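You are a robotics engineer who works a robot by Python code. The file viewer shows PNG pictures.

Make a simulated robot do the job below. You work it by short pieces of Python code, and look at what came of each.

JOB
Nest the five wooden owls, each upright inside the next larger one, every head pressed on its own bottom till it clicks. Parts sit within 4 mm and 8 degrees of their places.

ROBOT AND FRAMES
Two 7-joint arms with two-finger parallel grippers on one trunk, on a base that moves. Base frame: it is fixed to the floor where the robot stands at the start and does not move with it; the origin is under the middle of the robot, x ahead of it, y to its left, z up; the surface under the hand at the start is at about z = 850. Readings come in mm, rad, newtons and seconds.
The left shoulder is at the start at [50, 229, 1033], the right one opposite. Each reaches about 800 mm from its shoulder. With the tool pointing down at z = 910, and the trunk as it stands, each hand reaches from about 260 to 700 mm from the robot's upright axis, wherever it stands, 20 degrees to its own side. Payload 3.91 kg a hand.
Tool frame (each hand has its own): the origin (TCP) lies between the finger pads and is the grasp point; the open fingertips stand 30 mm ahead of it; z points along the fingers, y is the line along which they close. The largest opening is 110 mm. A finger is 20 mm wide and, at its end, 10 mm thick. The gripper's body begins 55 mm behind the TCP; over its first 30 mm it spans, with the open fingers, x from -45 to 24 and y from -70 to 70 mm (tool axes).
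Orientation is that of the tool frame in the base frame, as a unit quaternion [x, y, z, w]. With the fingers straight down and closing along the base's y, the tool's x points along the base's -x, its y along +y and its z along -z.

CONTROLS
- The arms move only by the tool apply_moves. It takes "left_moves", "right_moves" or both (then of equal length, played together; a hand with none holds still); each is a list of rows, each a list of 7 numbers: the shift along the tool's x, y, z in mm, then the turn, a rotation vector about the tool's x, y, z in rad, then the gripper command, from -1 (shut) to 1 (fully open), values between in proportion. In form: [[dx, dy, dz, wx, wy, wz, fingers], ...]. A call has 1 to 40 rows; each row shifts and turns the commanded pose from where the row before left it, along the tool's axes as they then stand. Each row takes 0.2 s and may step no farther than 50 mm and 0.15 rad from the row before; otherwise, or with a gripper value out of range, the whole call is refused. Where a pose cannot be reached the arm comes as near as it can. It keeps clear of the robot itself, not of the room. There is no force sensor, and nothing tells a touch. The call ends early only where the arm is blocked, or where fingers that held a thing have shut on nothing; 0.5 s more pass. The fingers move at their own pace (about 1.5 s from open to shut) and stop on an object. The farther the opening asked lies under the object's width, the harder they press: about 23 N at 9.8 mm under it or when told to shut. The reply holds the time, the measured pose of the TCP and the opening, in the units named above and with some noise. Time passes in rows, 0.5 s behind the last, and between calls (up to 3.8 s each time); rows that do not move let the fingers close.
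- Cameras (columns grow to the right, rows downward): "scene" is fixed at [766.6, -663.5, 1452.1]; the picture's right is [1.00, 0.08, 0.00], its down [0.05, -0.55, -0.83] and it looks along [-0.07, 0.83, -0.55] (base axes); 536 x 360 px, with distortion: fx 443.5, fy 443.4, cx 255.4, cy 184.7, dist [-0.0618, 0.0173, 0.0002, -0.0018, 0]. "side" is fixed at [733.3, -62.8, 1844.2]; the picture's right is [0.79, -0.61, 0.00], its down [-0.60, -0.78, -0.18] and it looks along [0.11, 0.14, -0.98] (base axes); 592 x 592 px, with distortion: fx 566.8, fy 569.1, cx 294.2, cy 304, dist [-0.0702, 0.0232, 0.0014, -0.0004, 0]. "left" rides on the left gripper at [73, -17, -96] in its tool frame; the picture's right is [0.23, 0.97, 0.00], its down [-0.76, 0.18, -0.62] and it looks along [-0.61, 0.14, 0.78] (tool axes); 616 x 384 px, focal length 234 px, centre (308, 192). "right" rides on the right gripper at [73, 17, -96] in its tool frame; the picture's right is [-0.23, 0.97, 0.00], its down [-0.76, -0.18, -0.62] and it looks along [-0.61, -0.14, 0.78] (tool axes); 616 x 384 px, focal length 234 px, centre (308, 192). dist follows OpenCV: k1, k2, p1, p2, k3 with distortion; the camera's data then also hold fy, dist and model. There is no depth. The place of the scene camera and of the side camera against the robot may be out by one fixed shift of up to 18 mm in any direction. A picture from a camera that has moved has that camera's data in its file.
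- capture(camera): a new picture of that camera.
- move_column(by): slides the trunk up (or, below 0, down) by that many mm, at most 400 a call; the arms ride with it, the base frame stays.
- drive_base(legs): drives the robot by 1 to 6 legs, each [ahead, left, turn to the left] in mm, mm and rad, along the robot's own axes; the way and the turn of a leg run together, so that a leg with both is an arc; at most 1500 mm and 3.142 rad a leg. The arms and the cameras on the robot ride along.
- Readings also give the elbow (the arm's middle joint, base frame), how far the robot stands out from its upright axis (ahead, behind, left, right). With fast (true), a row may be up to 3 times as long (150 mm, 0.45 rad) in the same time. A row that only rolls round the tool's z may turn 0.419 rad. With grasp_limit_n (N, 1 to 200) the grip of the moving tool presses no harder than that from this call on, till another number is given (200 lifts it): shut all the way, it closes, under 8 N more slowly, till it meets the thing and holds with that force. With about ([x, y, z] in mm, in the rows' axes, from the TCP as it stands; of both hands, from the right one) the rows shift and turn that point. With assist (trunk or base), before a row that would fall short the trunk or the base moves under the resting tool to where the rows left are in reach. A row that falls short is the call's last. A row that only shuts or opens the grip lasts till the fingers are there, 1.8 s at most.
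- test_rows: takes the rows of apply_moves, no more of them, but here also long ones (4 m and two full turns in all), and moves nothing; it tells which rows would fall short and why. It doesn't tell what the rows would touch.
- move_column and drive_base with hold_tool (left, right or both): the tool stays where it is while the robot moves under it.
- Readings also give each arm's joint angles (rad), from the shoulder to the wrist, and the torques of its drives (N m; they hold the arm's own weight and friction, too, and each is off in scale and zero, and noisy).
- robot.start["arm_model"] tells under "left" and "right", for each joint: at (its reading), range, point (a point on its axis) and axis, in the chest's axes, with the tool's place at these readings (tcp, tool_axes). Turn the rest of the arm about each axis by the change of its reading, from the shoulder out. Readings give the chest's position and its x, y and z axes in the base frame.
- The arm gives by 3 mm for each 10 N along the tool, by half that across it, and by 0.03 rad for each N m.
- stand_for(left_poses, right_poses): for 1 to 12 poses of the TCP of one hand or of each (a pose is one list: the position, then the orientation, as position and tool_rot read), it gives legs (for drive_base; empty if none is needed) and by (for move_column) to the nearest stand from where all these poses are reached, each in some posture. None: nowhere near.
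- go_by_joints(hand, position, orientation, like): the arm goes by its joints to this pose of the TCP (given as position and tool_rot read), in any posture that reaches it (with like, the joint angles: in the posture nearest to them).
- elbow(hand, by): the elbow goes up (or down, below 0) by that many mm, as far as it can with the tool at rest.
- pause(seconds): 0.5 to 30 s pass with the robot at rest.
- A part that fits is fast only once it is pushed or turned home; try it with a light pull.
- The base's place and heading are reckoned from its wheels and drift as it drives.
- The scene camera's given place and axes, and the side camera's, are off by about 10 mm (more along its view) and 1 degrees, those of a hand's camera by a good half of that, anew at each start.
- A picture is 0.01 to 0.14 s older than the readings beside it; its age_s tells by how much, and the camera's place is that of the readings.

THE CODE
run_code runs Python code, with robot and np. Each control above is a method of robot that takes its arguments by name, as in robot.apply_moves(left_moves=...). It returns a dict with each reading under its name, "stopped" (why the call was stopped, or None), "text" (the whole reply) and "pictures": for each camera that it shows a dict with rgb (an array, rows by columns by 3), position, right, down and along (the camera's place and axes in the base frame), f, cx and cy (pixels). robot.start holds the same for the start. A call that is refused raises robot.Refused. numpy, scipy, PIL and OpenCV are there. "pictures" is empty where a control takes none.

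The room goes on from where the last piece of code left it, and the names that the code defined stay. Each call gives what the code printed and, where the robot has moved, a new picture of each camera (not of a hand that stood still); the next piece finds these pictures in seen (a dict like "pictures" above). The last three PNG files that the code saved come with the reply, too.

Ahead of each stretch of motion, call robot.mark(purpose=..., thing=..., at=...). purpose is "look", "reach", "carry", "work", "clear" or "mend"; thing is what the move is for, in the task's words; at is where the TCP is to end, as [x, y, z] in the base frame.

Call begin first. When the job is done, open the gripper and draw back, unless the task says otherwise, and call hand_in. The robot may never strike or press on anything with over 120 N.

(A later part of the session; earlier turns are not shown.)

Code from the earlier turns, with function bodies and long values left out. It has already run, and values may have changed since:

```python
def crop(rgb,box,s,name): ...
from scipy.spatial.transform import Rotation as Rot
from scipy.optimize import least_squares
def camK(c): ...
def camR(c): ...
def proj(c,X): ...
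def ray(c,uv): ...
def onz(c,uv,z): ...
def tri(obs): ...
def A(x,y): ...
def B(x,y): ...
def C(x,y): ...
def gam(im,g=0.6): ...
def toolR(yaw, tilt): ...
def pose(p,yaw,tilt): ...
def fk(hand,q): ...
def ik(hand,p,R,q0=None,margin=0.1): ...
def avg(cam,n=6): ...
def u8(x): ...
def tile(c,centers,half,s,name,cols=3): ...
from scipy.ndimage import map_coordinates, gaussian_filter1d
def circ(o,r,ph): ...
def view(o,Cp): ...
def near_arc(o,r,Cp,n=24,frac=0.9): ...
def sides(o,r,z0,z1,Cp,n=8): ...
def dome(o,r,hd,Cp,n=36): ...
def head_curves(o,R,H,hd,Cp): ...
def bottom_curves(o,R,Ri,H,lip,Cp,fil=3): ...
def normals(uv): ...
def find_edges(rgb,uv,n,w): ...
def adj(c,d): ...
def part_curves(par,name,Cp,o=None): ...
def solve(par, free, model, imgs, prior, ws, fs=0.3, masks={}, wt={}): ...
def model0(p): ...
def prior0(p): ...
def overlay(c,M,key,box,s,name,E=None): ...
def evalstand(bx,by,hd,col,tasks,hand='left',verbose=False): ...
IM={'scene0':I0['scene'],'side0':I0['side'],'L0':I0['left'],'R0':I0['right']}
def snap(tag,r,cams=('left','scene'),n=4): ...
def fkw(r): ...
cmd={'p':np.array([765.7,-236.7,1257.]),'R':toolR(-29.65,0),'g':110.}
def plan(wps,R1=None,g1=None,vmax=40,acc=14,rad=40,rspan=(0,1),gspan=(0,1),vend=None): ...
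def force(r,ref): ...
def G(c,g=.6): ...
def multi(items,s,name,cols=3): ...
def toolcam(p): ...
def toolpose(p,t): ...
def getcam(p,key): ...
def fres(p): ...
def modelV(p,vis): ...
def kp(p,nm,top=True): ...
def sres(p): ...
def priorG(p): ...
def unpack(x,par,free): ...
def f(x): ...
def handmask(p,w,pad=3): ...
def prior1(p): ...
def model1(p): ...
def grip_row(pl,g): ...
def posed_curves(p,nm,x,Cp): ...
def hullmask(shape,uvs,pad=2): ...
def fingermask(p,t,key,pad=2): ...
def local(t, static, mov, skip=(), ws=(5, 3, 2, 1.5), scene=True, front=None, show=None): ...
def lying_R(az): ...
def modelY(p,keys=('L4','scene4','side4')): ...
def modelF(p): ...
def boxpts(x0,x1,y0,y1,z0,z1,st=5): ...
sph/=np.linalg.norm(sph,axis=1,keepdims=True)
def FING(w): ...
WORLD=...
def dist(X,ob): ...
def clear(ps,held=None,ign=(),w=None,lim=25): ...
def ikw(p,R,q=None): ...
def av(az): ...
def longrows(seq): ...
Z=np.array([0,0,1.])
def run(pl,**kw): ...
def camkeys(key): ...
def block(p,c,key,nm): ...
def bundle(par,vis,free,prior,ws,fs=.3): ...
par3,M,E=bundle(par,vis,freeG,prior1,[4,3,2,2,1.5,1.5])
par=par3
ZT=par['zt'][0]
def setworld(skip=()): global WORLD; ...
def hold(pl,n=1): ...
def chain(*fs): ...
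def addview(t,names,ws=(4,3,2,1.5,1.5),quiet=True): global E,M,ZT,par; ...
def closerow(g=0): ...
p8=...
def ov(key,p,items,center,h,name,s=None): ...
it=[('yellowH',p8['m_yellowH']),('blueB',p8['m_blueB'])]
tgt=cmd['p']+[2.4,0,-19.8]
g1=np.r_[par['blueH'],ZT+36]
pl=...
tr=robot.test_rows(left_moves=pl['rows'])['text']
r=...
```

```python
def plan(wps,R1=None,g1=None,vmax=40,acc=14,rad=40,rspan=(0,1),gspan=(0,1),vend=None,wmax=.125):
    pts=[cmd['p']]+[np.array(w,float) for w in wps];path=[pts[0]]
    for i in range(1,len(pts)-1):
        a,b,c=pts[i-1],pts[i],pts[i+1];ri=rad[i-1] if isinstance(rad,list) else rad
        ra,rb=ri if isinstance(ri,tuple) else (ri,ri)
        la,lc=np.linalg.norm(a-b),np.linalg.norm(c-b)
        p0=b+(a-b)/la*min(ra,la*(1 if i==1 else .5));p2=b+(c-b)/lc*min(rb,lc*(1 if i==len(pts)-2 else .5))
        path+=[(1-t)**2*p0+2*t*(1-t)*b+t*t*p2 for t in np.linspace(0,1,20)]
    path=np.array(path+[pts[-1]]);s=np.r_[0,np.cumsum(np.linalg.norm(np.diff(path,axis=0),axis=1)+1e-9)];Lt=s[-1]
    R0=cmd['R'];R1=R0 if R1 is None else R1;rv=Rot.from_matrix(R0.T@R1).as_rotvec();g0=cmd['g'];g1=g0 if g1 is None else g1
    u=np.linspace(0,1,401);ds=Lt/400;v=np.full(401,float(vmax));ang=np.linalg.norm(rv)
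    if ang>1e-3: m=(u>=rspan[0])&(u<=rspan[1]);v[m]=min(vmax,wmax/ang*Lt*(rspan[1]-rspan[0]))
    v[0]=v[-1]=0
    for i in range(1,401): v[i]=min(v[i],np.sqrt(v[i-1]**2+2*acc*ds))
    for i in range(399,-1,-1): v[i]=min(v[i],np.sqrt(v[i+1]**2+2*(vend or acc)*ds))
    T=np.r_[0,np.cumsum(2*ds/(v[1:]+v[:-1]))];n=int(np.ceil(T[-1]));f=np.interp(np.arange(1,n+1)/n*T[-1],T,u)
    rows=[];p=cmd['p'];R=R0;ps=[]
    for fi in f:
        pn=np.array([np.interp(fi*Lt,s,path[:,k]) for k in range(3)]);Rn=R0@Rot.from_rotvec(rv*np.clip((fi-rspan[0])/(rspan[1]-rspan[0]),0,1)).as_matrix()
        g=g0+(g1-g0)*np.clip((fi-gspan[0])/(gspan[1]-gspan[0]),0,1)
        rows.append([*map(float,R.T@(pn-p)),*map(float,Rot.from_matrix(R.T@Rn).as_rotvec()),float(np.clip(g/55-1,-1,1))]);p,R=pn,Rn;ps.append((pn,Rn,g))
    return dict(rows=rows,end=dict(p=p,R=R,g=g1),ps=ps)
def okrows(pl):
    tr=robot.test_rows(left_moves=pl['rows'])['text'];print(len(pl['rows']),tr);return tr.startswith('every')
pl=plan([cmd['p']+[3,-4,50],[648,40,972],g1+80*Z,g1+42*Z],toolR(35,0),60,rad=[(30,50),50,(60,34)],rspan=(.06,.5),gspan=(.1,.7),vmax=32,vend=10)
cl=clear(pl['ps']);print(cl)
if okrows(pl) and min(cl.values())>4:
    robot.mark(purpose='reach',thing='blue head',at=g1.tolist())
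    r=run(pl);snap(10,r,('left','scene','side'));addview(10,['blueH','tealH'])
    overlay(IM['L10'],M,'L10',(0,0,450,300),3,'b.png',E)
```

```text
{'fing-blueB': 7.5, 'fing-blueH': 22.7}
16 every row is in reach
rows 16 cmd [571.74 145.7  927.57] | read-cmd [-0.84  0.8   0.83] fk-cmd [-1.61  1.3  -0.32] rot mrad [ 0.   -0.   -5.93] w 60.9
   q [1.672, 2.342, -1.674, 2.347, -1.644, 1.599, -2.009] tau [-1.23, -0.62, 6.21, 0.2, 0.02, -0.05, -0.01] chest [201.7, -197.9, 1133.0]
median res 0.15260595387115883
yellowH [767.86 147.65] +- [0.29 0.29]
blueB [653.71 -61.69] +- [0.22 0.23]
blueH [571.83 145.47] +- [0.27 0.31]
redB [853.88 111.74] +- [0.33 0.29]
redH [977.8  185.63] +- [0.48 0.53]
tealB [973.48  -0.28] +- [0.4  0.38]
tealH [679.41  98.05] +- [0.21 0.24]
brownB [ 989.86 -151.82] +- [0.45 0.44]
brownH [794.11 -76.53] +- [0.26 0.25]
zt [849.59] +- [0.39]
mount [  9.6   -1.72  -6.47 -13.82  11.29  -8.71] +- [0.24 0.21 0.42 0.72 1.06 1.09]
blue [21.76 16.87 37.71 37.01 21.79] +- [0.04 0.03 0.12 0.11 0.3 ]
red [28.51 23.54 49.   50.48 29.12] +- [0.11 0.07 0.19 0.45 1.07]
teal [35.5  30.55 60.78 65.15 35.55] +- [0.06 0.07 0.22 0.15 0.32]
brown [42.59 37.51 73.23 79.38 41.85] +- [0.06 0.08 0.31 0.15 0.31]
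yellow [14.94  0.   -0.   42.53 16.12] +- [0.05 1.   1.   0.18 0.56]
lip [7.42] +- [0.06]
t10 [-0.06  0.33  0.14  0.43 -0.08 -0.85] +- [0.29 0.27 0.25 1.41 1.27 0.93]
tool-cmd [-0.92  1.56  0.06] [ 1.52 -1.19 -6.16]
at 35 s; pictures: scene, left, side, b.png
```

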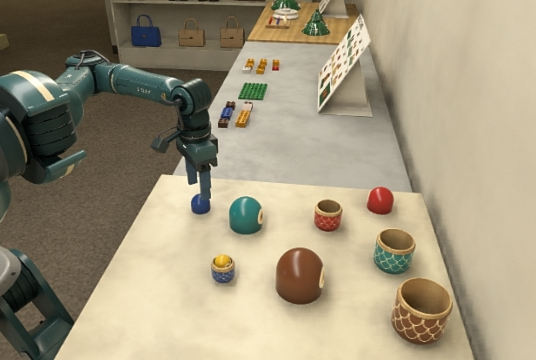

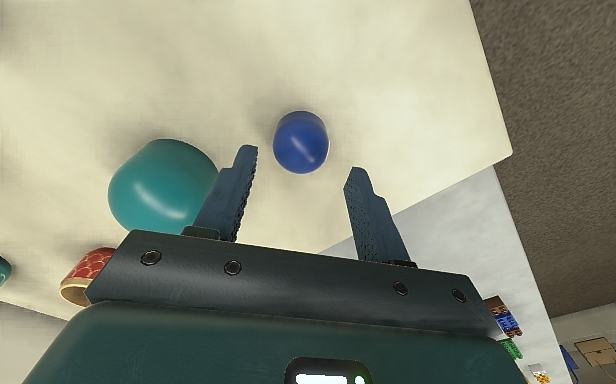

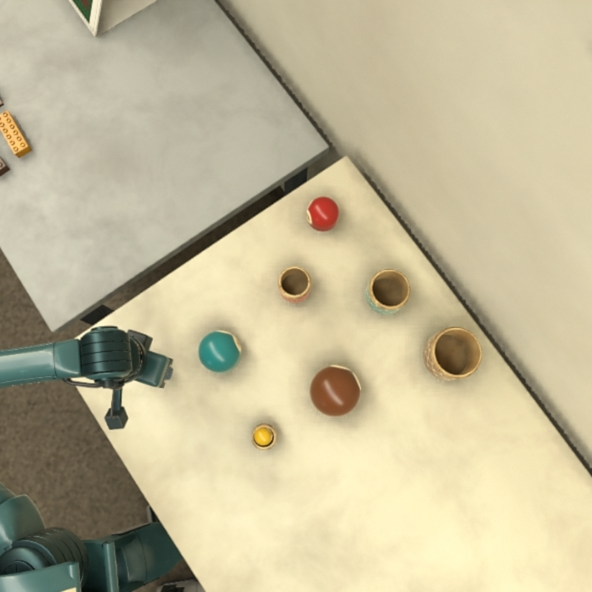

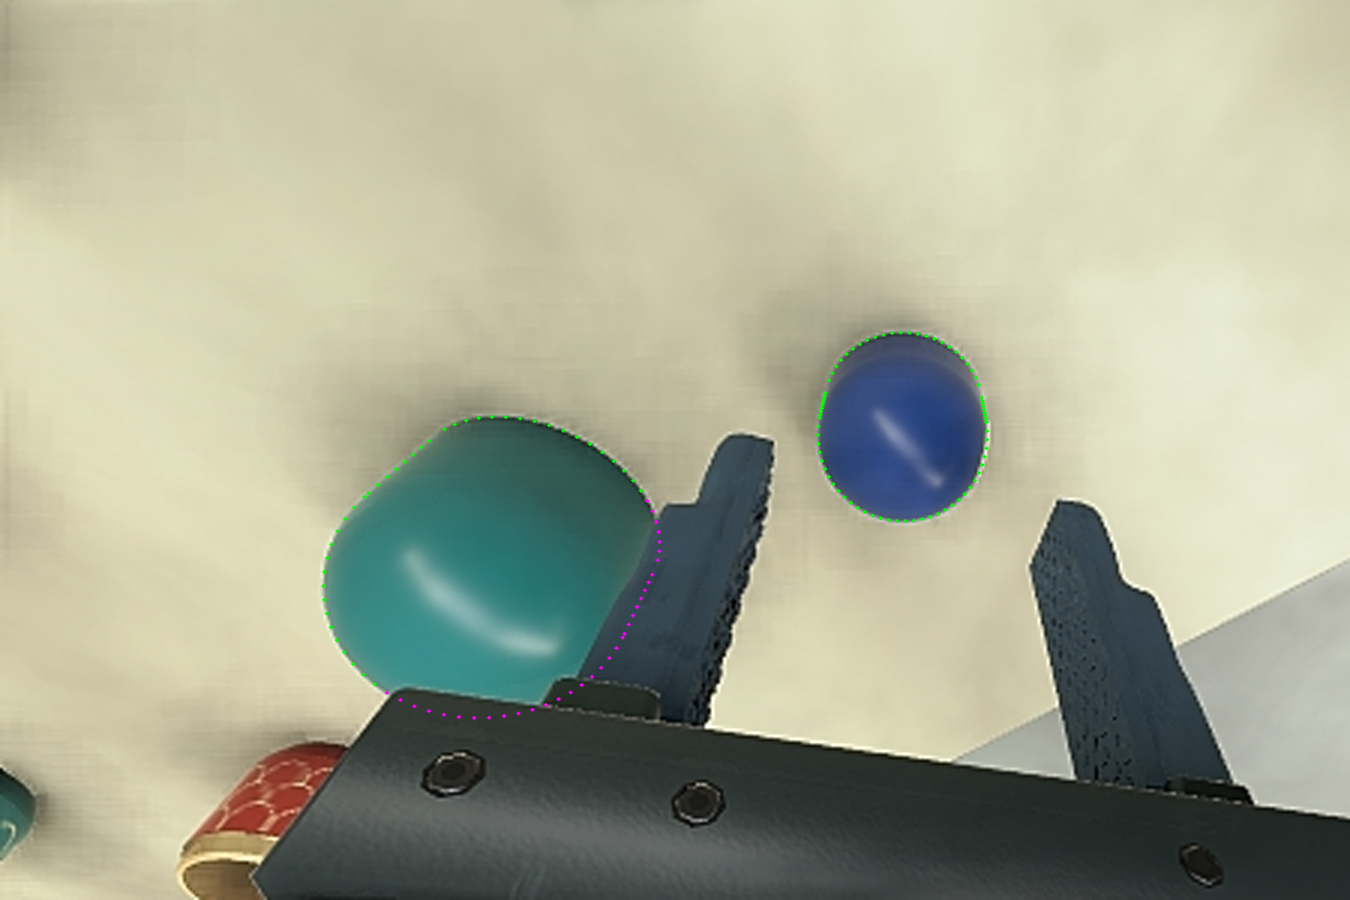

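```python
def shift_of(nm,keyA,keyB):
    # how far a bottom has slid between two pictures of a fixed camera
    c=getcam(par,keyA);R,Ri,Hb=par[nm[:-1]][:3];o=np.r_[par[nm],ZT]
    if keyA[:2]=='si': X=np.vstack([circ(o+(Hb-2)*Z,rr,np.linspace(0,6.2,60)) for rr in np.arange(Ri+.8,R+2,.6)])
    else: X=np.vstack([near_arc(o+z*Z,R,c['position'],40,.98) for z in np.arange(0,Hb-8,1.)])
    def smp(key,X):
        uv=proj(c,X);return np.stack([map_coordinates(IM[key]['rgb'][...,k],uv.T[::-1],order=3) for k in range(3)],1)
    a=smp(keyA,X);a=(a-a.mean(0))/a.std(0)
    def f(d):
        b=smp(keyB,X+np.r_[d,0]);return((b-b.mean(0))/b.std(0)-a).ravel()
    return least_squares(f,[.01,.01],diff_step=None,x_scale=1,max_nfev=20).x
print(shift_of('blueB','side0','side10'),shift_of('blueB','scene0','scene10'),shift_of('redB','scene0','scene10'))
off=toolpose(par,10)[0]-cmd['p'];g1=np.r_[par['blueH'],ZT+35]
robot.mark(purpose='reach',thing='blue head',at=g1.tolist())
r=run(grip_row(hold(plan([g1-off],None,54,vmax=18,acc=9,vend=7)),0));snap(11,r)
p11=local(11,['tealH'],{'blueH':(np.r_[par['blueH'],ZT,0,0],[3,3,.3,10,10])},show=(200,70,420,260))
```

```text
[-0.35 -0.81] [-0.37 -1.27] [ 0.07 -0.01]
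rows 7 cmd [572.75 143.92 884.53] | read-cmd [1.25 0.08 1.47] fk-cmd [1.71 1.12 1.15] rot mrad [ 0.   -0.   -3.42] w 43.5
   q [1.674, 2.316, -1.841, 2.32, -1.758, 1.478, -1.995] tau [-0.9, -1.16, 6.48, 0.91, 0.1, -0.09, -0.08] chest [201.6, -197.9, 1133.5]
tool [574.69 145.19 886.  ] -cmd [1.94 1.27 1.47] rot-cmd [ 2.05  0.05 -3.04] corr [ 0.07  0.52  0.13  0.06  0.24 -0.12]
blueH [572.86 143.92 849.52   0.13  -1.71] sd [0.2  0.21 0.21 8.93 8.76] in tool [ 2.27 -0.06 36.48] rel [ -1.83  -1.27 -36.48]
{'L:tealH.dome': (15, 0.16), 'L:tealH.foot': (24, 0.16), 'L:tealH.s0': (8, 0.27), 'L:blueH.dome': (20, 0.11), 'L:blueH.foot': (22, 0.08), 'L:blueH.s1': (4, 0.69), 's:blueH.dome': (15, 0.21), 's:blueH.foot': (10, 0.27), 's:blueH.s1': (8, 0.27)}
at 37 s; pictures: scene, left, side, a.png, b.png
```

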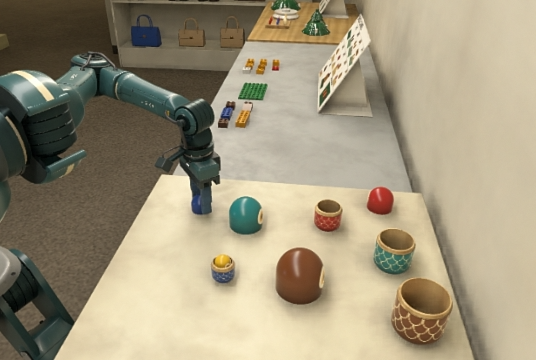

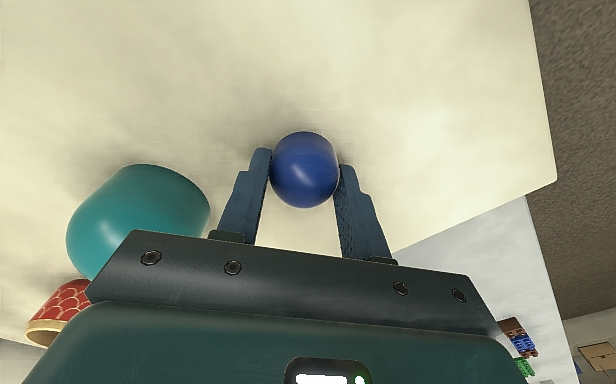

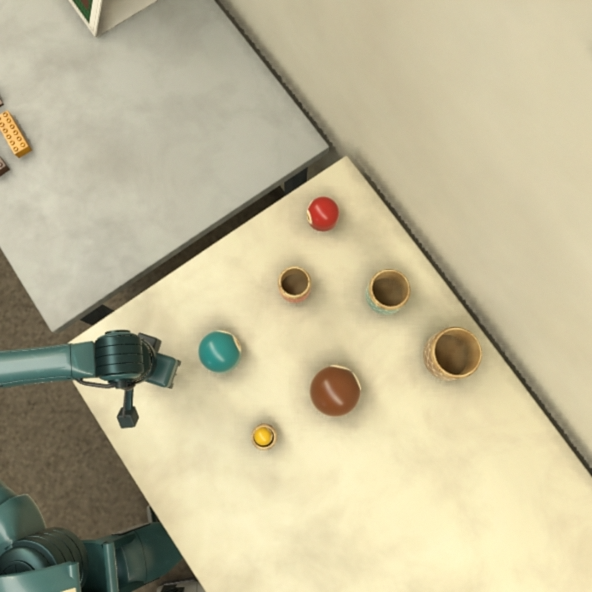

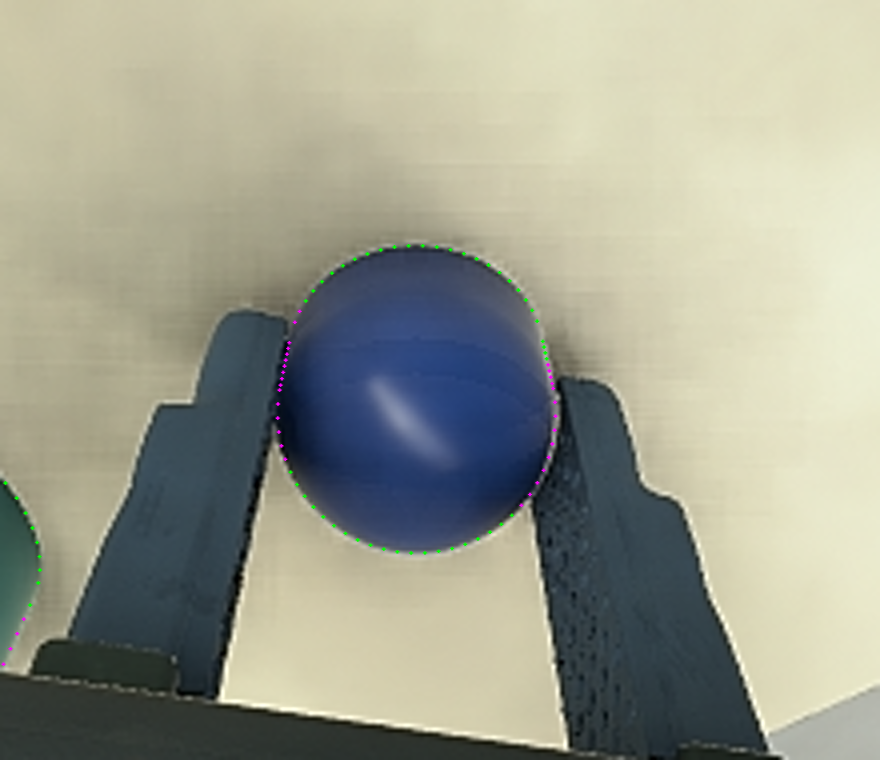

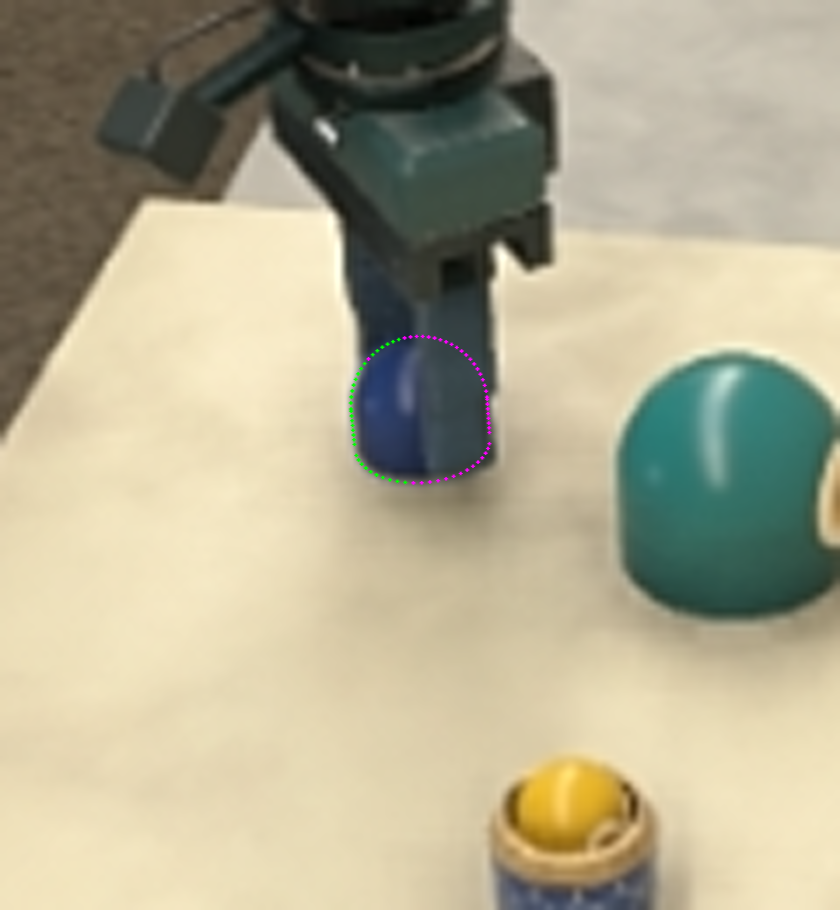

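```python
POS={'blueB':par['blueB']+[-.35,-1.1]}
def heldpts(nm,o,Rrel,below=0):
    R,Ri,Hb,Hh,hd=par[nm];X=np.vstack([circ(np.array([0,0,z]),R,np.linspace(0,6.28,30)) for z in np.linspace(-below,Hh-R,8)]+[sph[sph[:,2]>0]*R+[0,0,Hh-R]]);return X@Rrel.T+o
pp,R=toolpose(p11,11);ho=R.T@(p11['m_blueH'][:3]-pp);hR=R.T
setworld(['blueH']);WORLD['yel']=(POS['blueB'],15,48.6,True)
R5=toolR(10,0);tgt=np.r_[POS['blueB'],ZT+37.7+4]-R5@ho
pl=plan([cmd['p']+64*Z,tgt+26*Z,tgt],R5,None,rad=[(45,50),(30,16)],rspan=(.1,.8),vmax=30,acc=10,vend=5)
cl=clear(pl['ps'],heldpts('blue',ho,hR),w=44);print(cl)
if okrows(pl) and min(cl.values())>1.5:
    robot.mark(purpose='carry',thing='blue head onto the blue bottom',at=(tgt-11*Z).tolist())
    r=run(pl);snap(12,r)
    p12=local(12,['brownH','tealH'],{'blueH':(np.r_[cmd['p']+R5@ho,0,0],[3,3,2,20,20]),'blueB':(np.r_[POS['blueB'],ZT,0,0],[.4,.4,.2,.1,.1])},show=(220,70,400,240))
```

```text
{'fing-table': 9.3, 'fing-blueB': 10.5, 'fing-yel': 11.4, 'held-table': 2.8, 'held-blueB': 3.9, 'held-yel': 8.2}
15 every row is in reach
rows 15 cmd [655.58 -62.34 927.77] | read-cmd [-0.98  0.54 -0.07] fk-cmd [-1.73  0.37 -0.82] rot mrad [ 4.16 -1.64  1.72] w 43.5
   q [1.597, 1.485, -1.658, 2.253, -1.611, 1.525, -1.677] tau [6.16, -0.36, 6.51, -0.29, 0.03, -0.24, -0.08] chest [202.9, -199.6, 1134.8]
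tool [654.13 -61.9  927.55] -cmd [-1.46  0.44 -0.22] rot-cmd [ 5.55 -1.51  2.55] corr [-0.12  0.18  0.07  0.21  0.02  0.23]
blueH [652.11 -62.39 891.17  -5.54 -10.78] sd [ 0.21  0.24  0.35 14.38 16.66] in tool [ 2.16 -0.32 36.38] rel [ -2.01  -0.5  -36.39]
blueB [653.38 -62.53 849.64  -0.     0.  ] sd [0.18 0.19 0.19 0.1  0.1 ] in tool [ 1.04 -0.89 77.91] rel [ -0.75  -0.63 -77.91]
{'L:brownH.foot': (11, 0.09), 'L:tealH.dome': (27, 0.1), 'L:tealH.foot': (24, 0.1), 'L:tealH.s0': (8, 0.18), 'L:tealH.s1': (8, 0.08), 'L:blueH.dome': (19, 0.08), 'L:blueH.foot': (21, 0.18), 'L:blueH.s1': (4, 0.61), 'L:blueB.paint': (17, 0.37), 'L:blueB.s0': (5, 0.47), 'L:blueB.s1': (3, 0.01), 's:blueH.dome': (6, 0.17), 's:blueH.foot': (10, 0.28), 's:blueH.s0': (8, 0.24), 's:blueH.s1': (8, 0.14), 's:blueB.paint': (15, 0.76), 's:blueB.s0': (6, 0.1), 's:blueB.s1': (5, 0.42)}
at 40 s; pictures: scene, left, side, a.png, b.png
```

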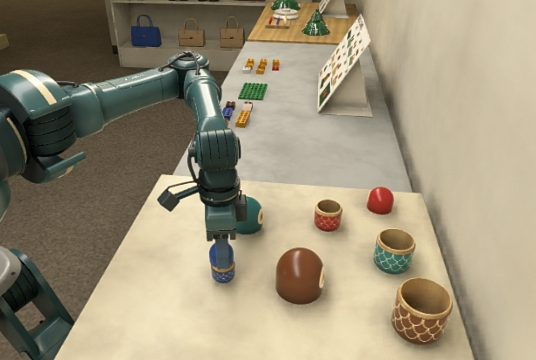

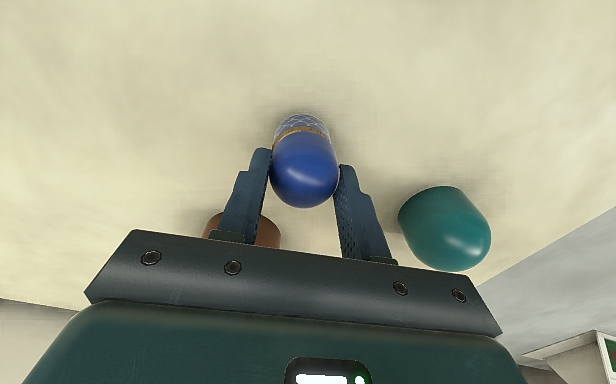

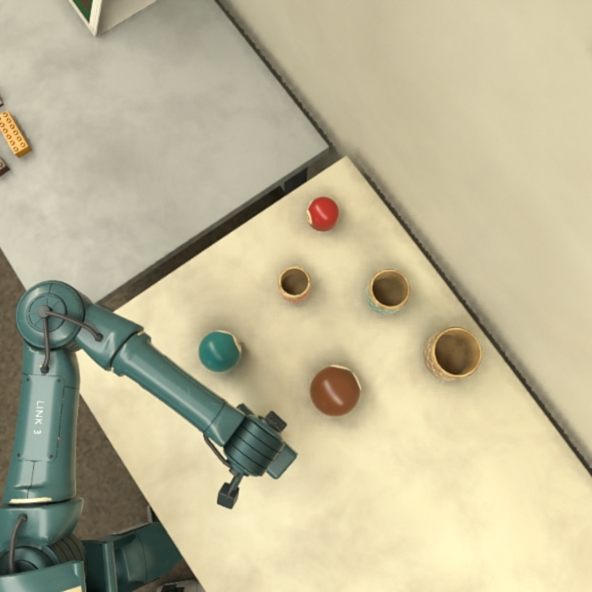

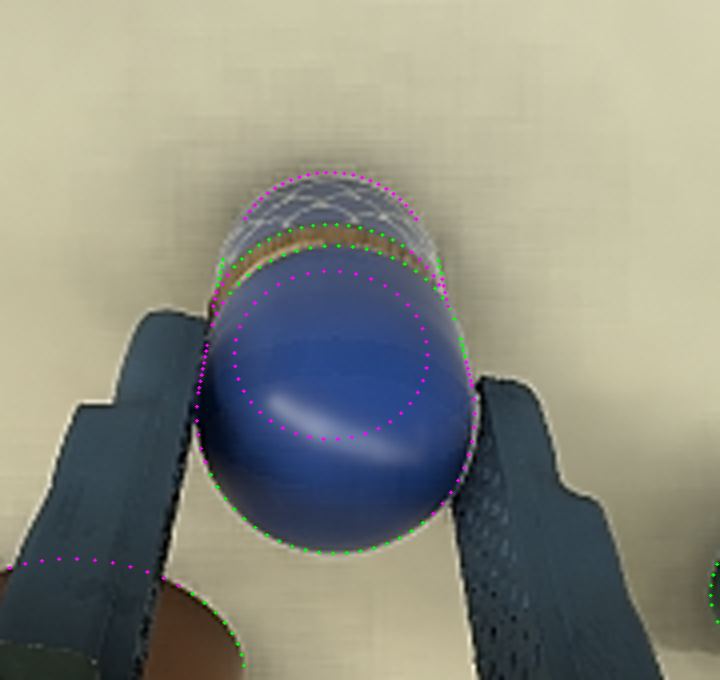

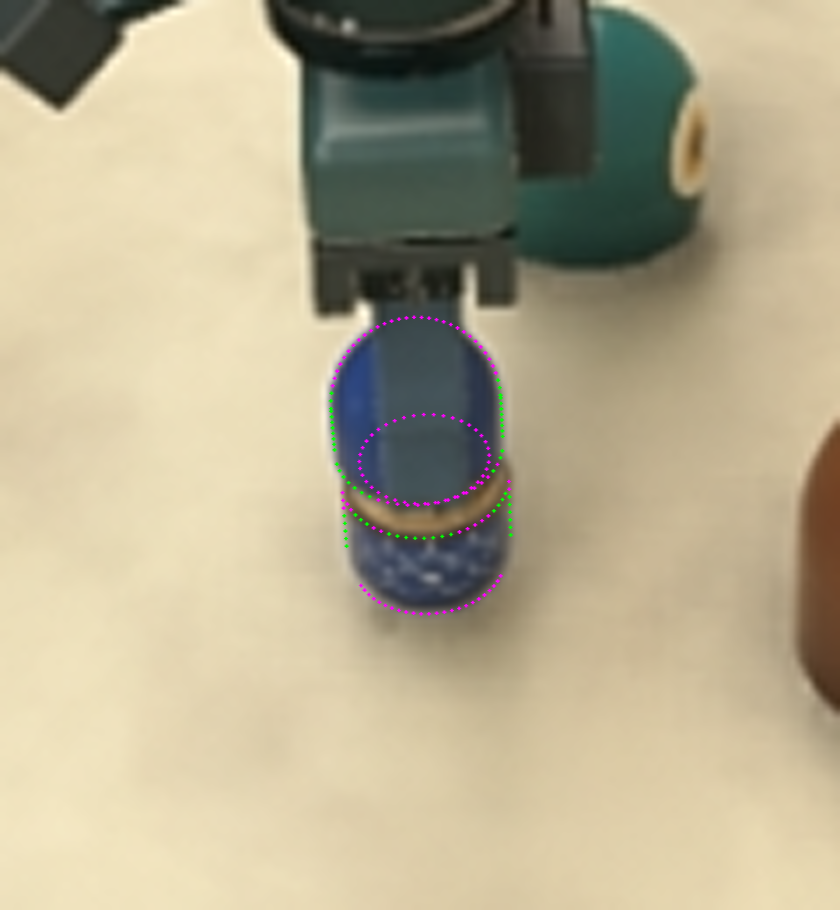

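```python
ref=r
tgt=cmd['p']+[0.8,-0.1,-8]
robot.mark(purpose='work',thing='press the blue head on its bottom',at=(tgt-3.3*Z).tolist())
r=run(plan([cmd['p']+[0.8,-0.1,-2],tgt],None,None,rad=1,vmax=3,acc=3));snap(13,r);print('F',force(r,ref))
def mate(t,col,static,sgB=1.,show=(220,70,400,240),**kw):
    pp,R=toolpose(par,t)
    return local(t,static,{col+'H':(np.r_[pp+R@ho,0,0],[2,2,2,20,20]),col+'B':(np.r_[POS[col+'B'],ZT,0,0],[sgB,sgB,.2,.1,.1])},show=show,**kw)
p13=mate(13,'blue',['brownH','tealH'],ws=(3,2,1.5,1.5))
```

```text
rows 4 cmd [656.38 -62.44 919.77] | read-cmd [ 0.42  1.04 -0.07] fk-cmd [-0.57  0.85 -0.81] rot mrad [ 4.33 -3.64  1.72] w 43.5
   q [1.58, 1.482, -1.67, 2.244, -1.63, 1.503, -1.682] tau [5.84, -0.28, 6.18, 0.22, -0.04, -0.18, 0.02] chest [202.9, -199.7, 1134.8]
F [ 1.23 -0.25  0.25]
tool [656.37 -61.49 919.64] -cmd [-0.01  0.95 -0.14] rot-cmd [ 4.26 -4.07  2.28] corr [ 0.15 -0.09  0.32  0.21 -0.15 -0.17]
blueH [654.46 -61.99 883.09  -6.87  -5.34] sd [ 0.22  0.24  0.35 13.66 16.84] in tool [ 2.15 -0.28 36.54] rel [ -1.92  -0.5  -36.55]
blueB [653.53 -62.19 849.59   0.     0.  ] sd [0.21 0.24 0.2  0.1  0.1 ] in tool [ 3.26 -0.43 70.03] rel [ -2.84  -0.7  -70.05]
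{'L:brownH.foot': (10, 0.1), 'L:tealH.dome': (24, 0.16), 'L:tealH.foot': (24, 0.12), 'L:tealH.s0': (8, 0.62), 'L:tealH.s1': (8, 0.09), 'L:blueH.dome': (20, 0.12), 'L:blueH.foot': (22, 0.19), 'L:blueH.s1': (4, 0.66), 'L:blueB.paint': (13, 0.27), 'L:blueB.s0': (4, 0.6), 'L:blueB.s1': (3, 0.16), 's:blueH.dome': (4, 0.24), 's:blueH.foot': (12, 0.6), 's:blueH.s0': (8, 0.34), 's:blueH.s1': (8, 0.06), 's:blueB.s0': (3, 0.09), 's:blueB.s1': (3, 0.48)}
at 41 s; pictures: scene, left, side, a.png, b.png
```

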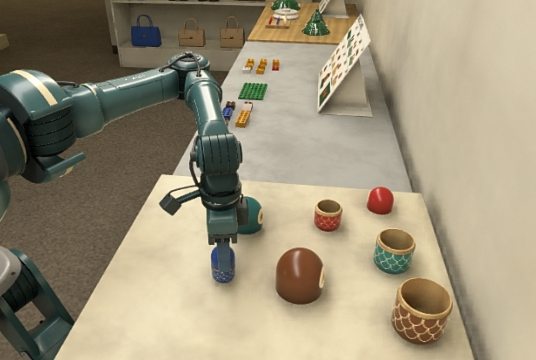

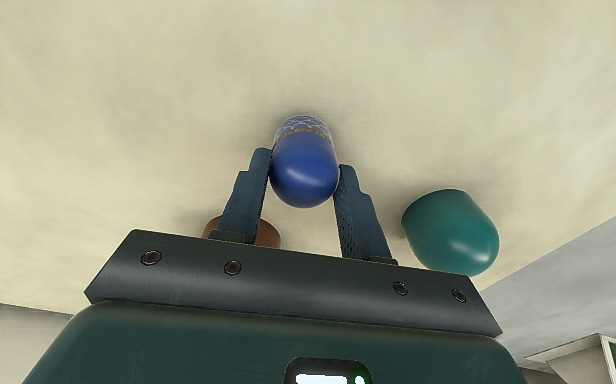

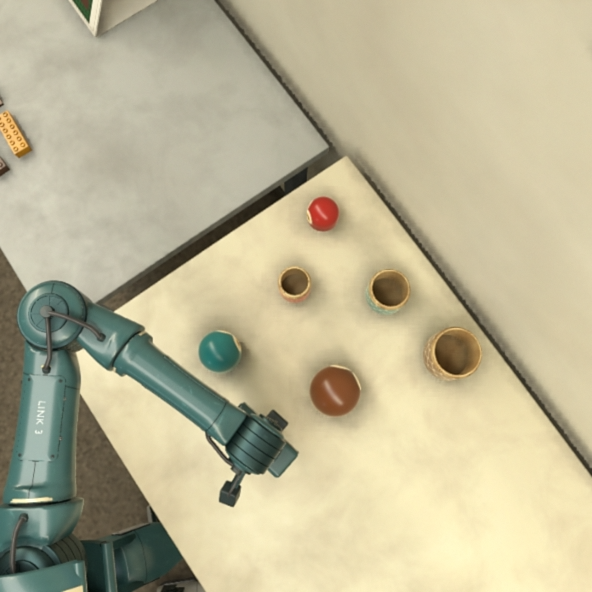

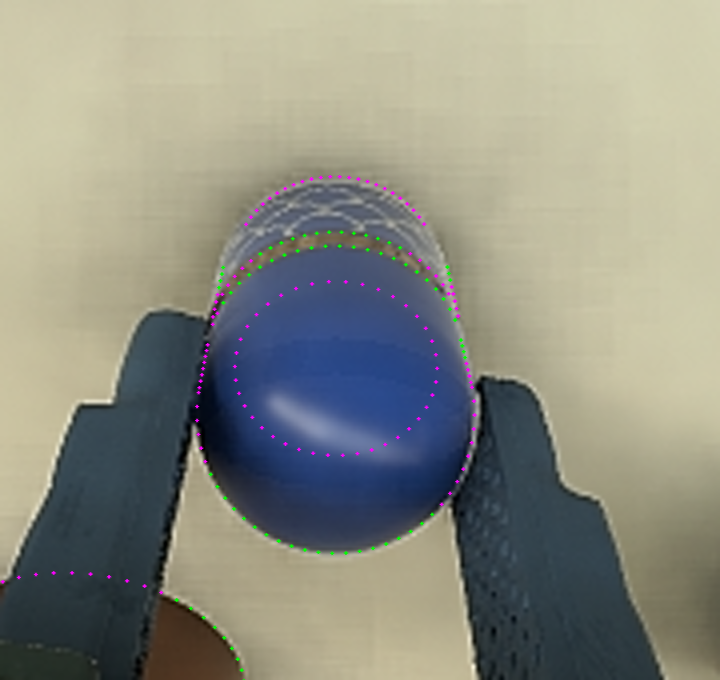

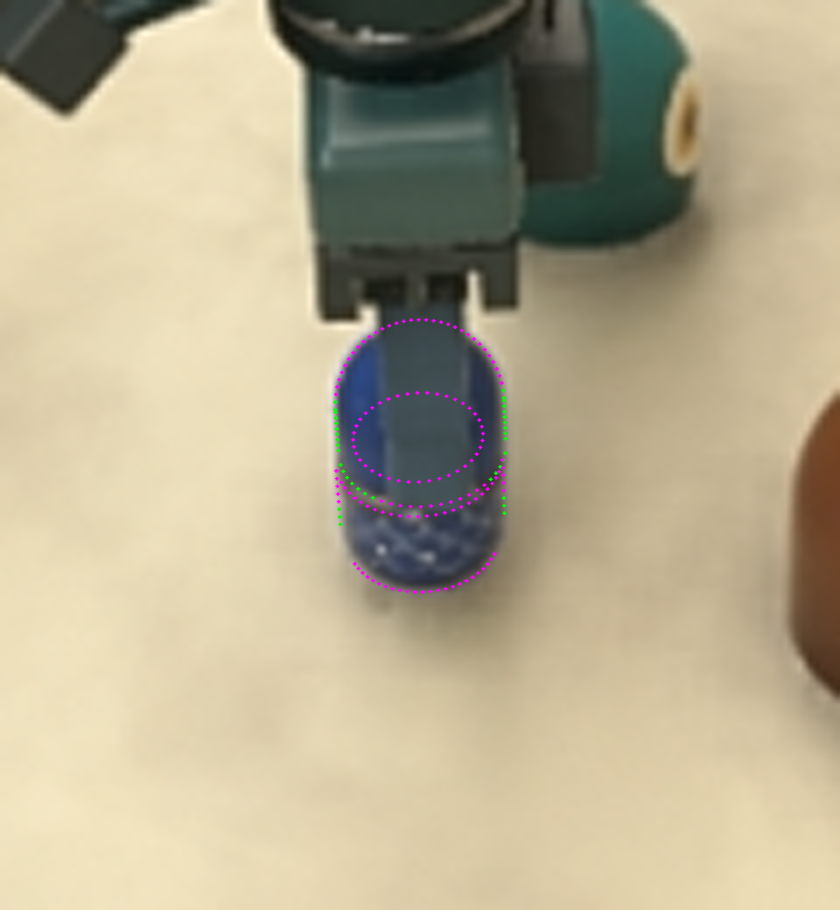

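```python
ref=r
r=run(hold(plan([cmd['p']+[-0.3,0,-9.2]],None,None,vmax=3,acc=3)));snap(14,r);print('F',force(r,ref))
p14=mate(14,'blue',['brownH','tealH'],ws=(4,3,2,1.5,1.5))
multi([(G(IM['L13'],.8),(303,150),42),(G(IM['L14'],.8),(303,150),42),(G(IM['scene13'],.8),(222,262),24),(G(IM['scene14'],.8),(222,262),24)],500,'c.png',2)
```

```text
rows 6 cmd [656.08 -62.44 910.57] | read-cmd [-0.18 -0.26  5.93] fk-cmd [-0.37  0.72  3.71] rot mrad [ 2.34 -3.81  1.72] w 43.5
   q [1.567, 1.48, -1.674, 2.243, -1.642, 1.491, -1.681] tau [3.74, -0.42, 3.25, -0.05, 0.03, -0.31, -0.06] chest [200.3, -199.2, 1134.3]
F [-0.32  0.43  9.64]
tool [656.31 -62.02 915.68] -cmd [0.22 0.42 5.11] rot-cmd [ 4.32 -4.87  3.15] corr [0.46 0.06 0.07 1.09 0.18 0.47]
blueH [653.3  -62.77 880.02  -3.19  11.43] sd [ 0.24  0.25  0.36 13.39 17.23] in tool [ 3.29 -0.33 35.65] rel [ -3.01  -0.75 -35.66]
blueB [653.42 -62.93 849.59   0.     0.  ] sd [0.7  0.33 0.2  0.1  0.1 ] in tool [ 3.37 -0.61 66.07] rel [ -2.88  -0.91 -66.09]
{'L:brownH.foot': (9, 0.06), 'L:tealH.dome': (23, 0.1), 'L:tealH.foot': (24, 0.09), 'L:tealH.s0': (8, 0.5), 'L:tealH.s1': (8, 0.11), 'L:blueH.dome': (20, 0.08), 'L:blueH.foot': (21, 0.1), 'L:blueH.s1': (4, 0.6), 's:blueH.dome': (3, 0.07), 's:blueH.foot': (11, 0.59), 's:blueH.s0': (8, 0.12), 's:blueH.s1': (8, 0.5)}
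at 43 s; pictures: scene, left, side, a.png, b.png, c.png
```

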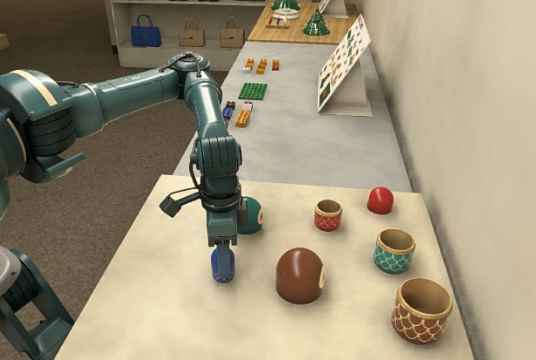

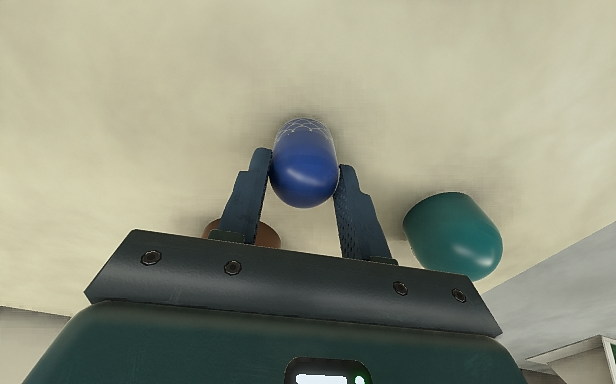

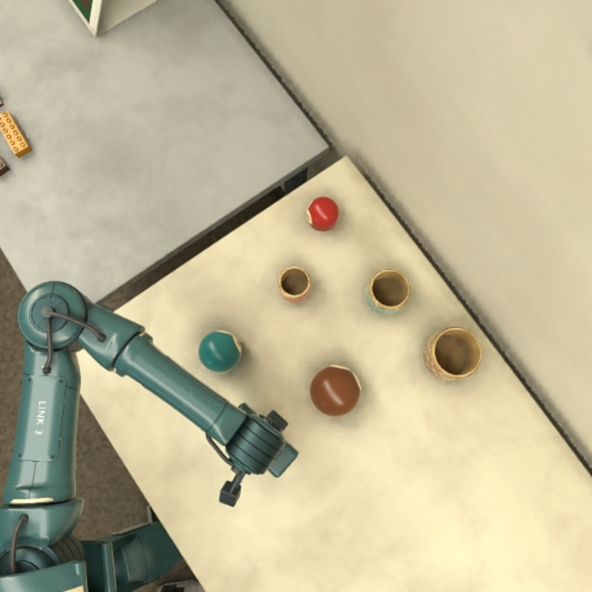

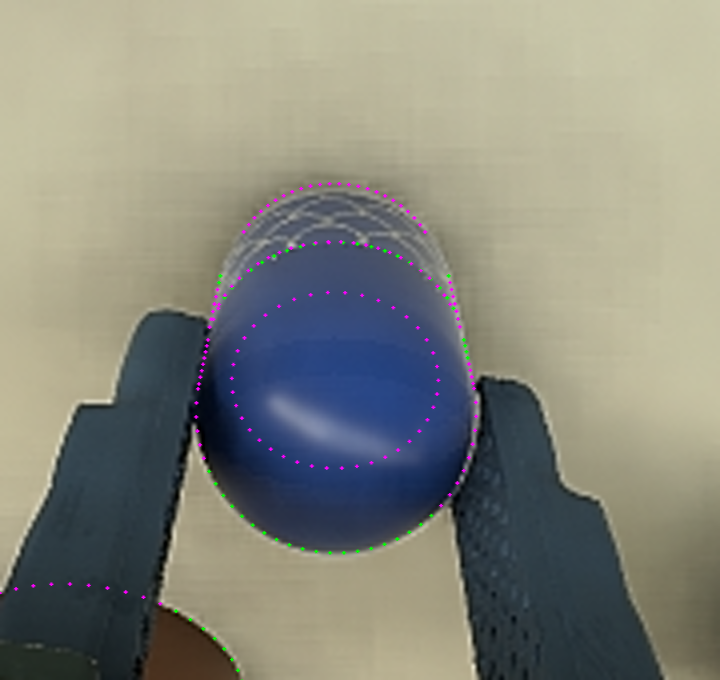

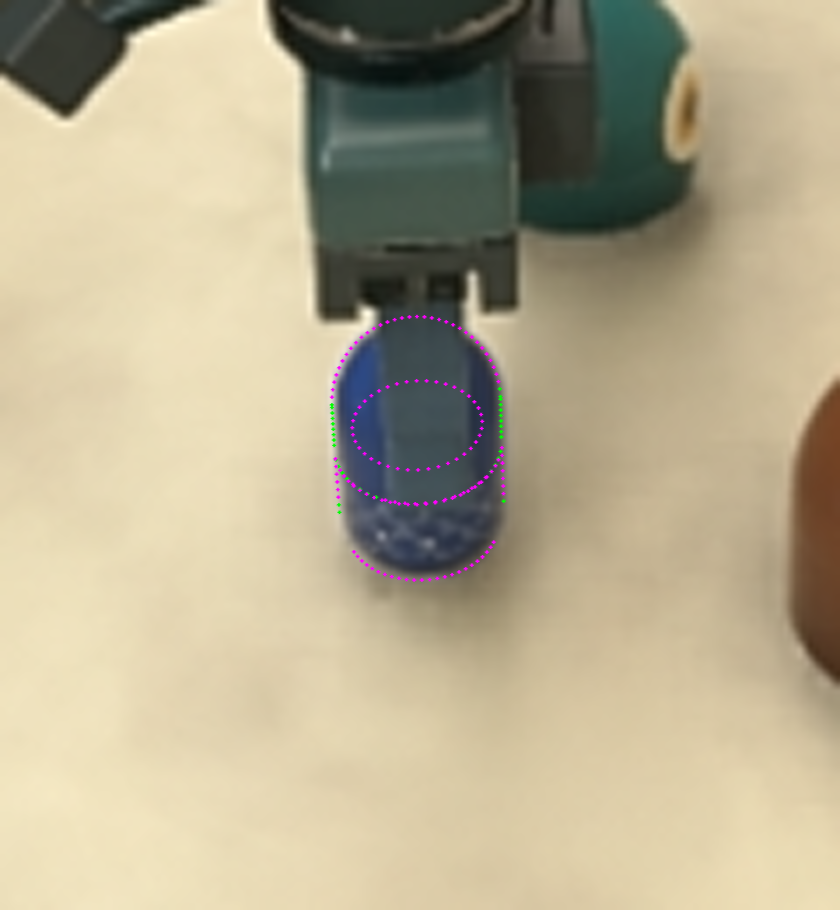

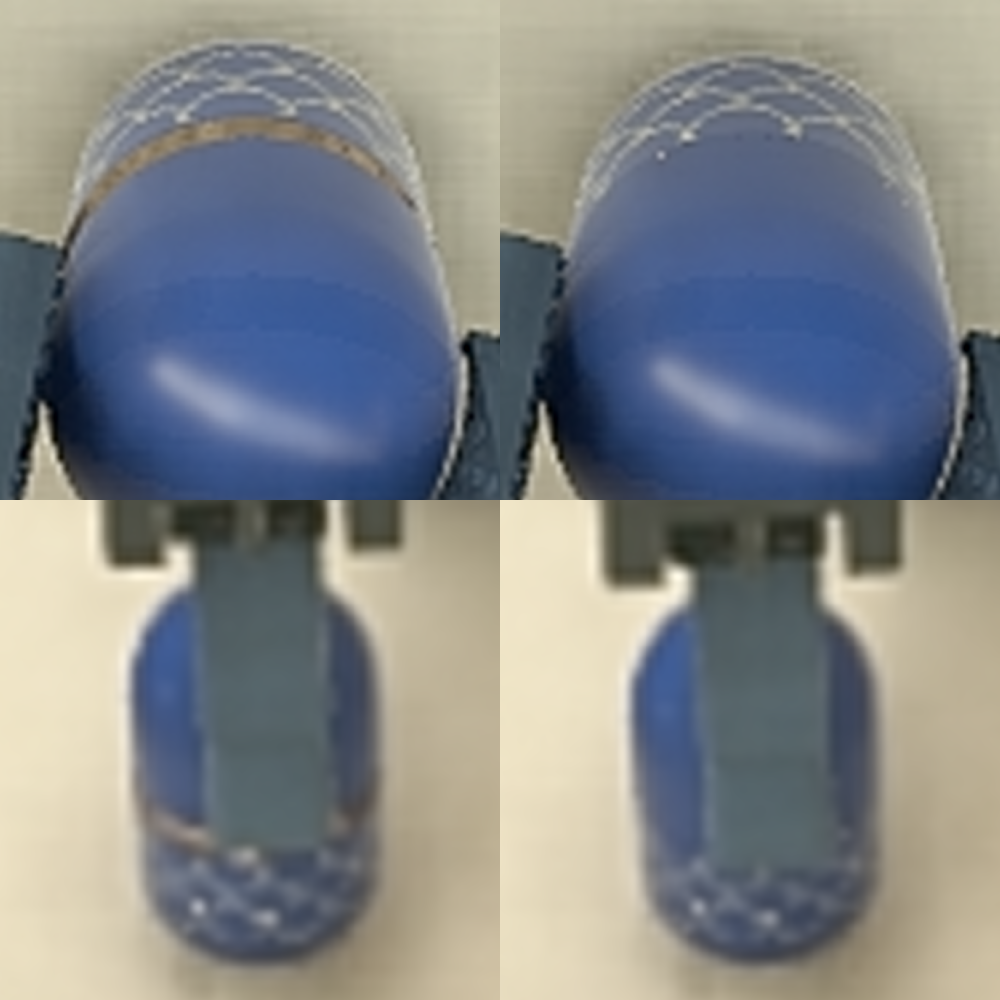

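```python
tgt=cmd['p']+[0,0,20]
robot.mark(purpose='work',thing='light pull on the blue head',at=tgt.tolist())
r=run(plan([tgt],None,None,vmax=8,acc=5));snap(15,r);print('F',force(r,ref))
multi([(G(IM['L14'],.8),(303,150),46),(G(IM['L15'],.8),(303,150),46),(G(IM['scene14'],.8),(222,262),28),(G(IM['scene15'],.8),(222,262),28)],500,'c.png',2)
```

```text
rows 5 cmd [656.08 -62.44 930.57] | read-cmd [-0.48  0.74  0.93] fk-cmd [-0.97  0.73 -1.08] rot mrad [ 2.17 -1.82  1.72] w 43.5
   q [1.59, 1.484, -1.641, 2.248, -1.604, 1.534, -1.681] tau [6.49, -0.3, 7.23, -0.05, 0.15, -0.04, -0.14] chest [200.8, -198.6, 1134.4]
F [-0.28 -0.2  -3.01]
at 44 s; pictures: scene, left, side, c.png
```

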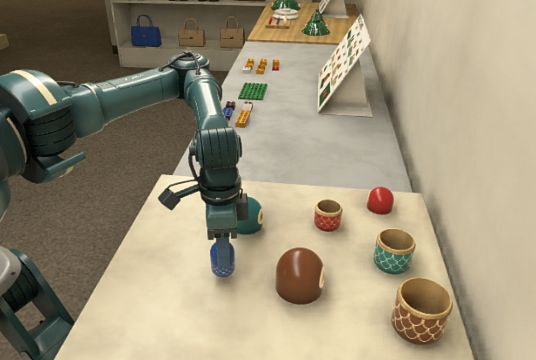

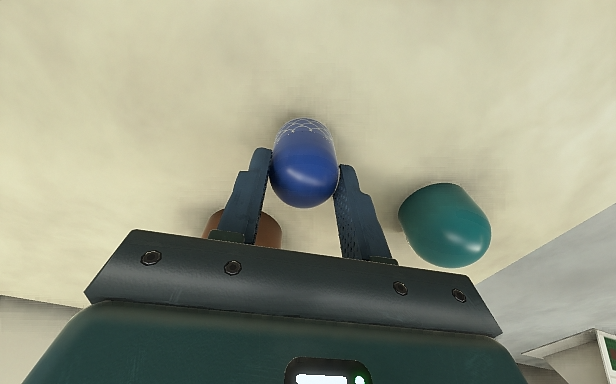

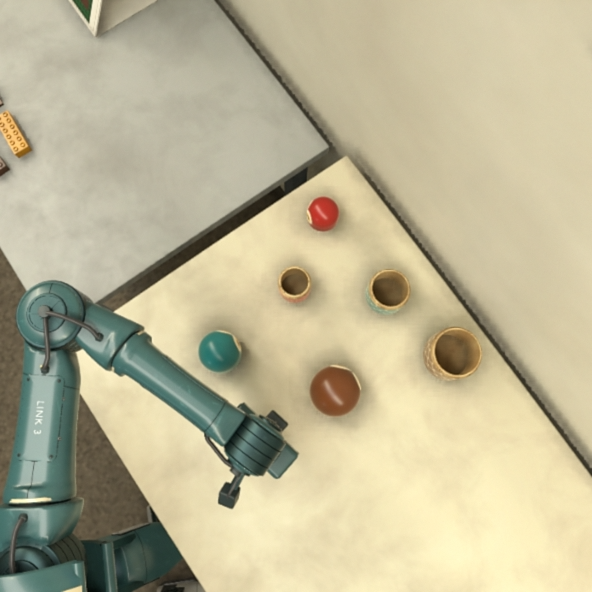

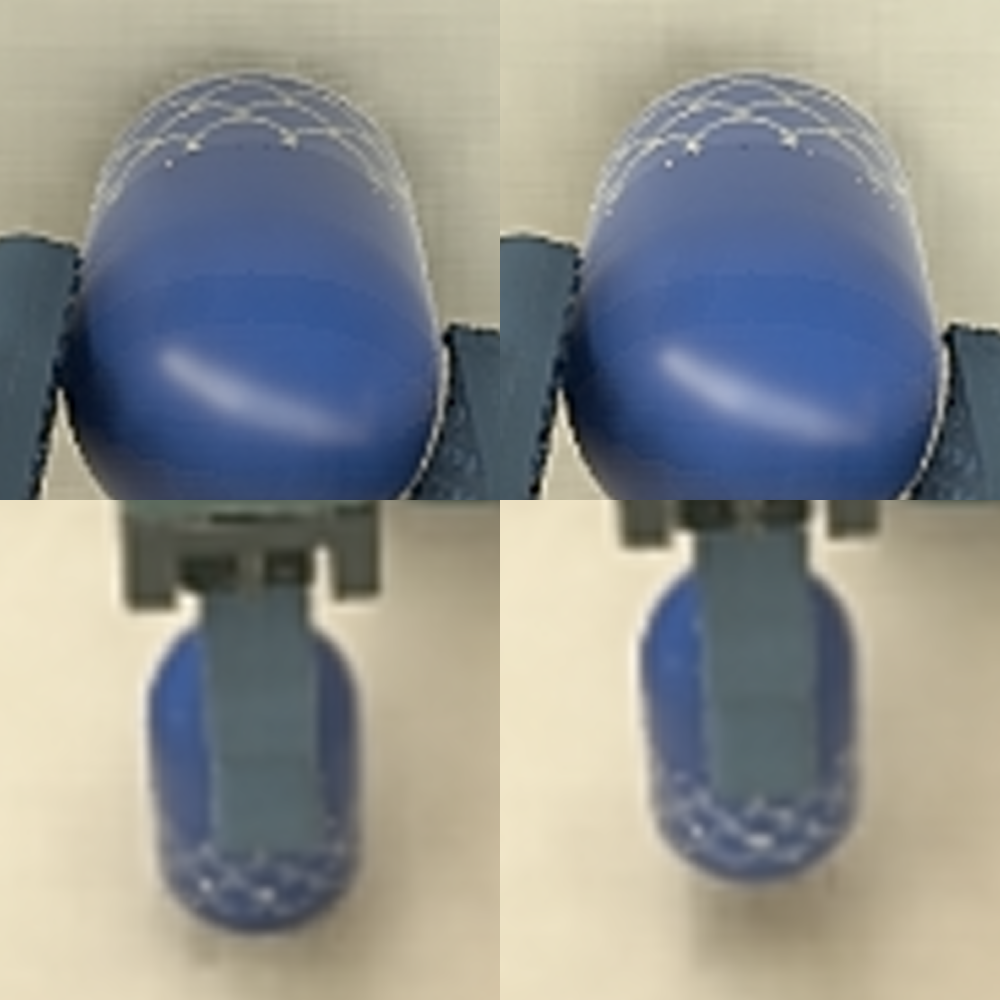

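```python
def seamz(col): return par[col][2]-par['lip'][0]
pp,R=toolpose(p14,14);ho=R.T@(p14['m_blueH'][:3]-pp);hR=R.T;fo=R.T@(p14['m_blueB'][:3]-pp)
setworld(['blueH','blueB']);POS['redB']=par['redB'].copy()
R6=toolR(20,0);tgt=np.r_[POS['redB'],ZT+par['red'][2]+5]-R6@fo
pl=plan([cmd['p']+50*Z+[15,13,0],tgt+18*Z,tgt],R6,None,rad=[(45,70),(30,12)],rspan=(.1,.8),vmax=30,acc=10,vend=5)
cl=clear(pl['ps'],heldpts('blue',ho,hR,seamz('blue')),w=44);print(cl)
def owlover(t,col,nxt,static,show=(220,60,400,240),**kw):
    pp,R=toolpose(par,t);a=R@hR[:,2];tl=[-a[1]*1000,a[0]*1000]
    return local(t,static,{col+'H':(np.r_[pp+R@ho,tl],[1,1,1,10,10]),col+'B':(np.r_[pp+R@fo,tl],[1,1,1,10,10]),nxt+'B':(np.r_[POS[nxt+'B'],ZT,0,0],[.4,.4,.2,.1,.1])},show=show,skip=[(col+'H','foot'),(col+'B','paint'),(col+'B','rim')],**kw)
if okrows(pl) and min(cl.values())>1.5:
    robot.mark(purpose='carry',thing='blue owl into the red bottom',at=(tgt-40*Z).tolist())
    r=run(pl);snap(16,r)
    p16=owlover(16,'blue','red',['tealB','redH'],ws=(3,2,1.5,1.5))
```

```text
{'held-table': 19.3, 'held-redB': 5.0}
15 every row is in reach
rows 15 cmd [856.83 113.47 969.66] | read-cmd [ 1.27 -0.57  1.34] fk-cmd [0.33 0.22 1.18] rot mrad [ 3.94  0.69 -3.31] w 43.5
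   q [1.684, 1.398, -1.616, 1.248, -1.578, 1.641, -2.428] tau [7.26, -1.62, 7.02, -0.88, 0.18, -0.22, -0.08] chest [202.8, -198.6, 1133.8]
tool [857.84 113.24 971.35] -cmd [ 1.01 -0.23  1.68] rot-cmd [ 4.21  1.08 -3.19] corr [ 0.03 -0.25  0.35  0.53  0.69  0.71]
blueH [855.96 112.61 935.02  -2.34   5.86] sd [0.3  0.34 0.4  9.56 9.55] in tool [ 2.   -0.11 36.32] rel [ -1.88  -0.63 -36.32]
blueB [855.02 111.97 904.92  -1.14   4.77] sd [0.5  0.38 1.   9.92 9.95] in tool [ 3.11 -0.52 66.43] rel [ -2.82  -1.27 -66.43]
redB [853.86 111.22 849.64   0.     0.  ] sd [0.14 0.18 0.18 0.1  0.1 ] in tool [  4.49  -1.07 121.7 ] rel [  -3.99   -2.02 -121.71]
{'L:tealB.rim': (40, 0.16), 'L:tealB.paint': (24, 0.14), 'L:tealB.s0': (8, 0.81), 'L:tealB.s1': (8, 0.92), 'L:redH.dome': (19, 0.22), 'L:redH.foot': (11, 0.27), 'L:redH.s0': (8, 0.11), 'L:redH.s1': (8, 0.73), 'L:blueH.dome': (20, 0.4), 'L:blueH.s1': (3, 0.08), 'L:blueB.s0': (3, 0.14), 'L:redB.rim': (20, 0.13), 'L:redB.paint': (22, 0.21), 'L:redB.s0': (8, 0.78), 'L:redB.s1': (8, 0.59), 's:blueH.dome': (16, 0.17), 's:blueH.s1': (8, 0.05), 's:blueB.s1': (3, 0.33), 's:redB.rim': (17, 0.12), 's:redB.paint': (24, 0.82), 's:redB.s0': (8, 0.22), 's:redB.s1': (8, 0.24)}
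at 47 s; pictures: scene, left, side, a.png, b.png
```

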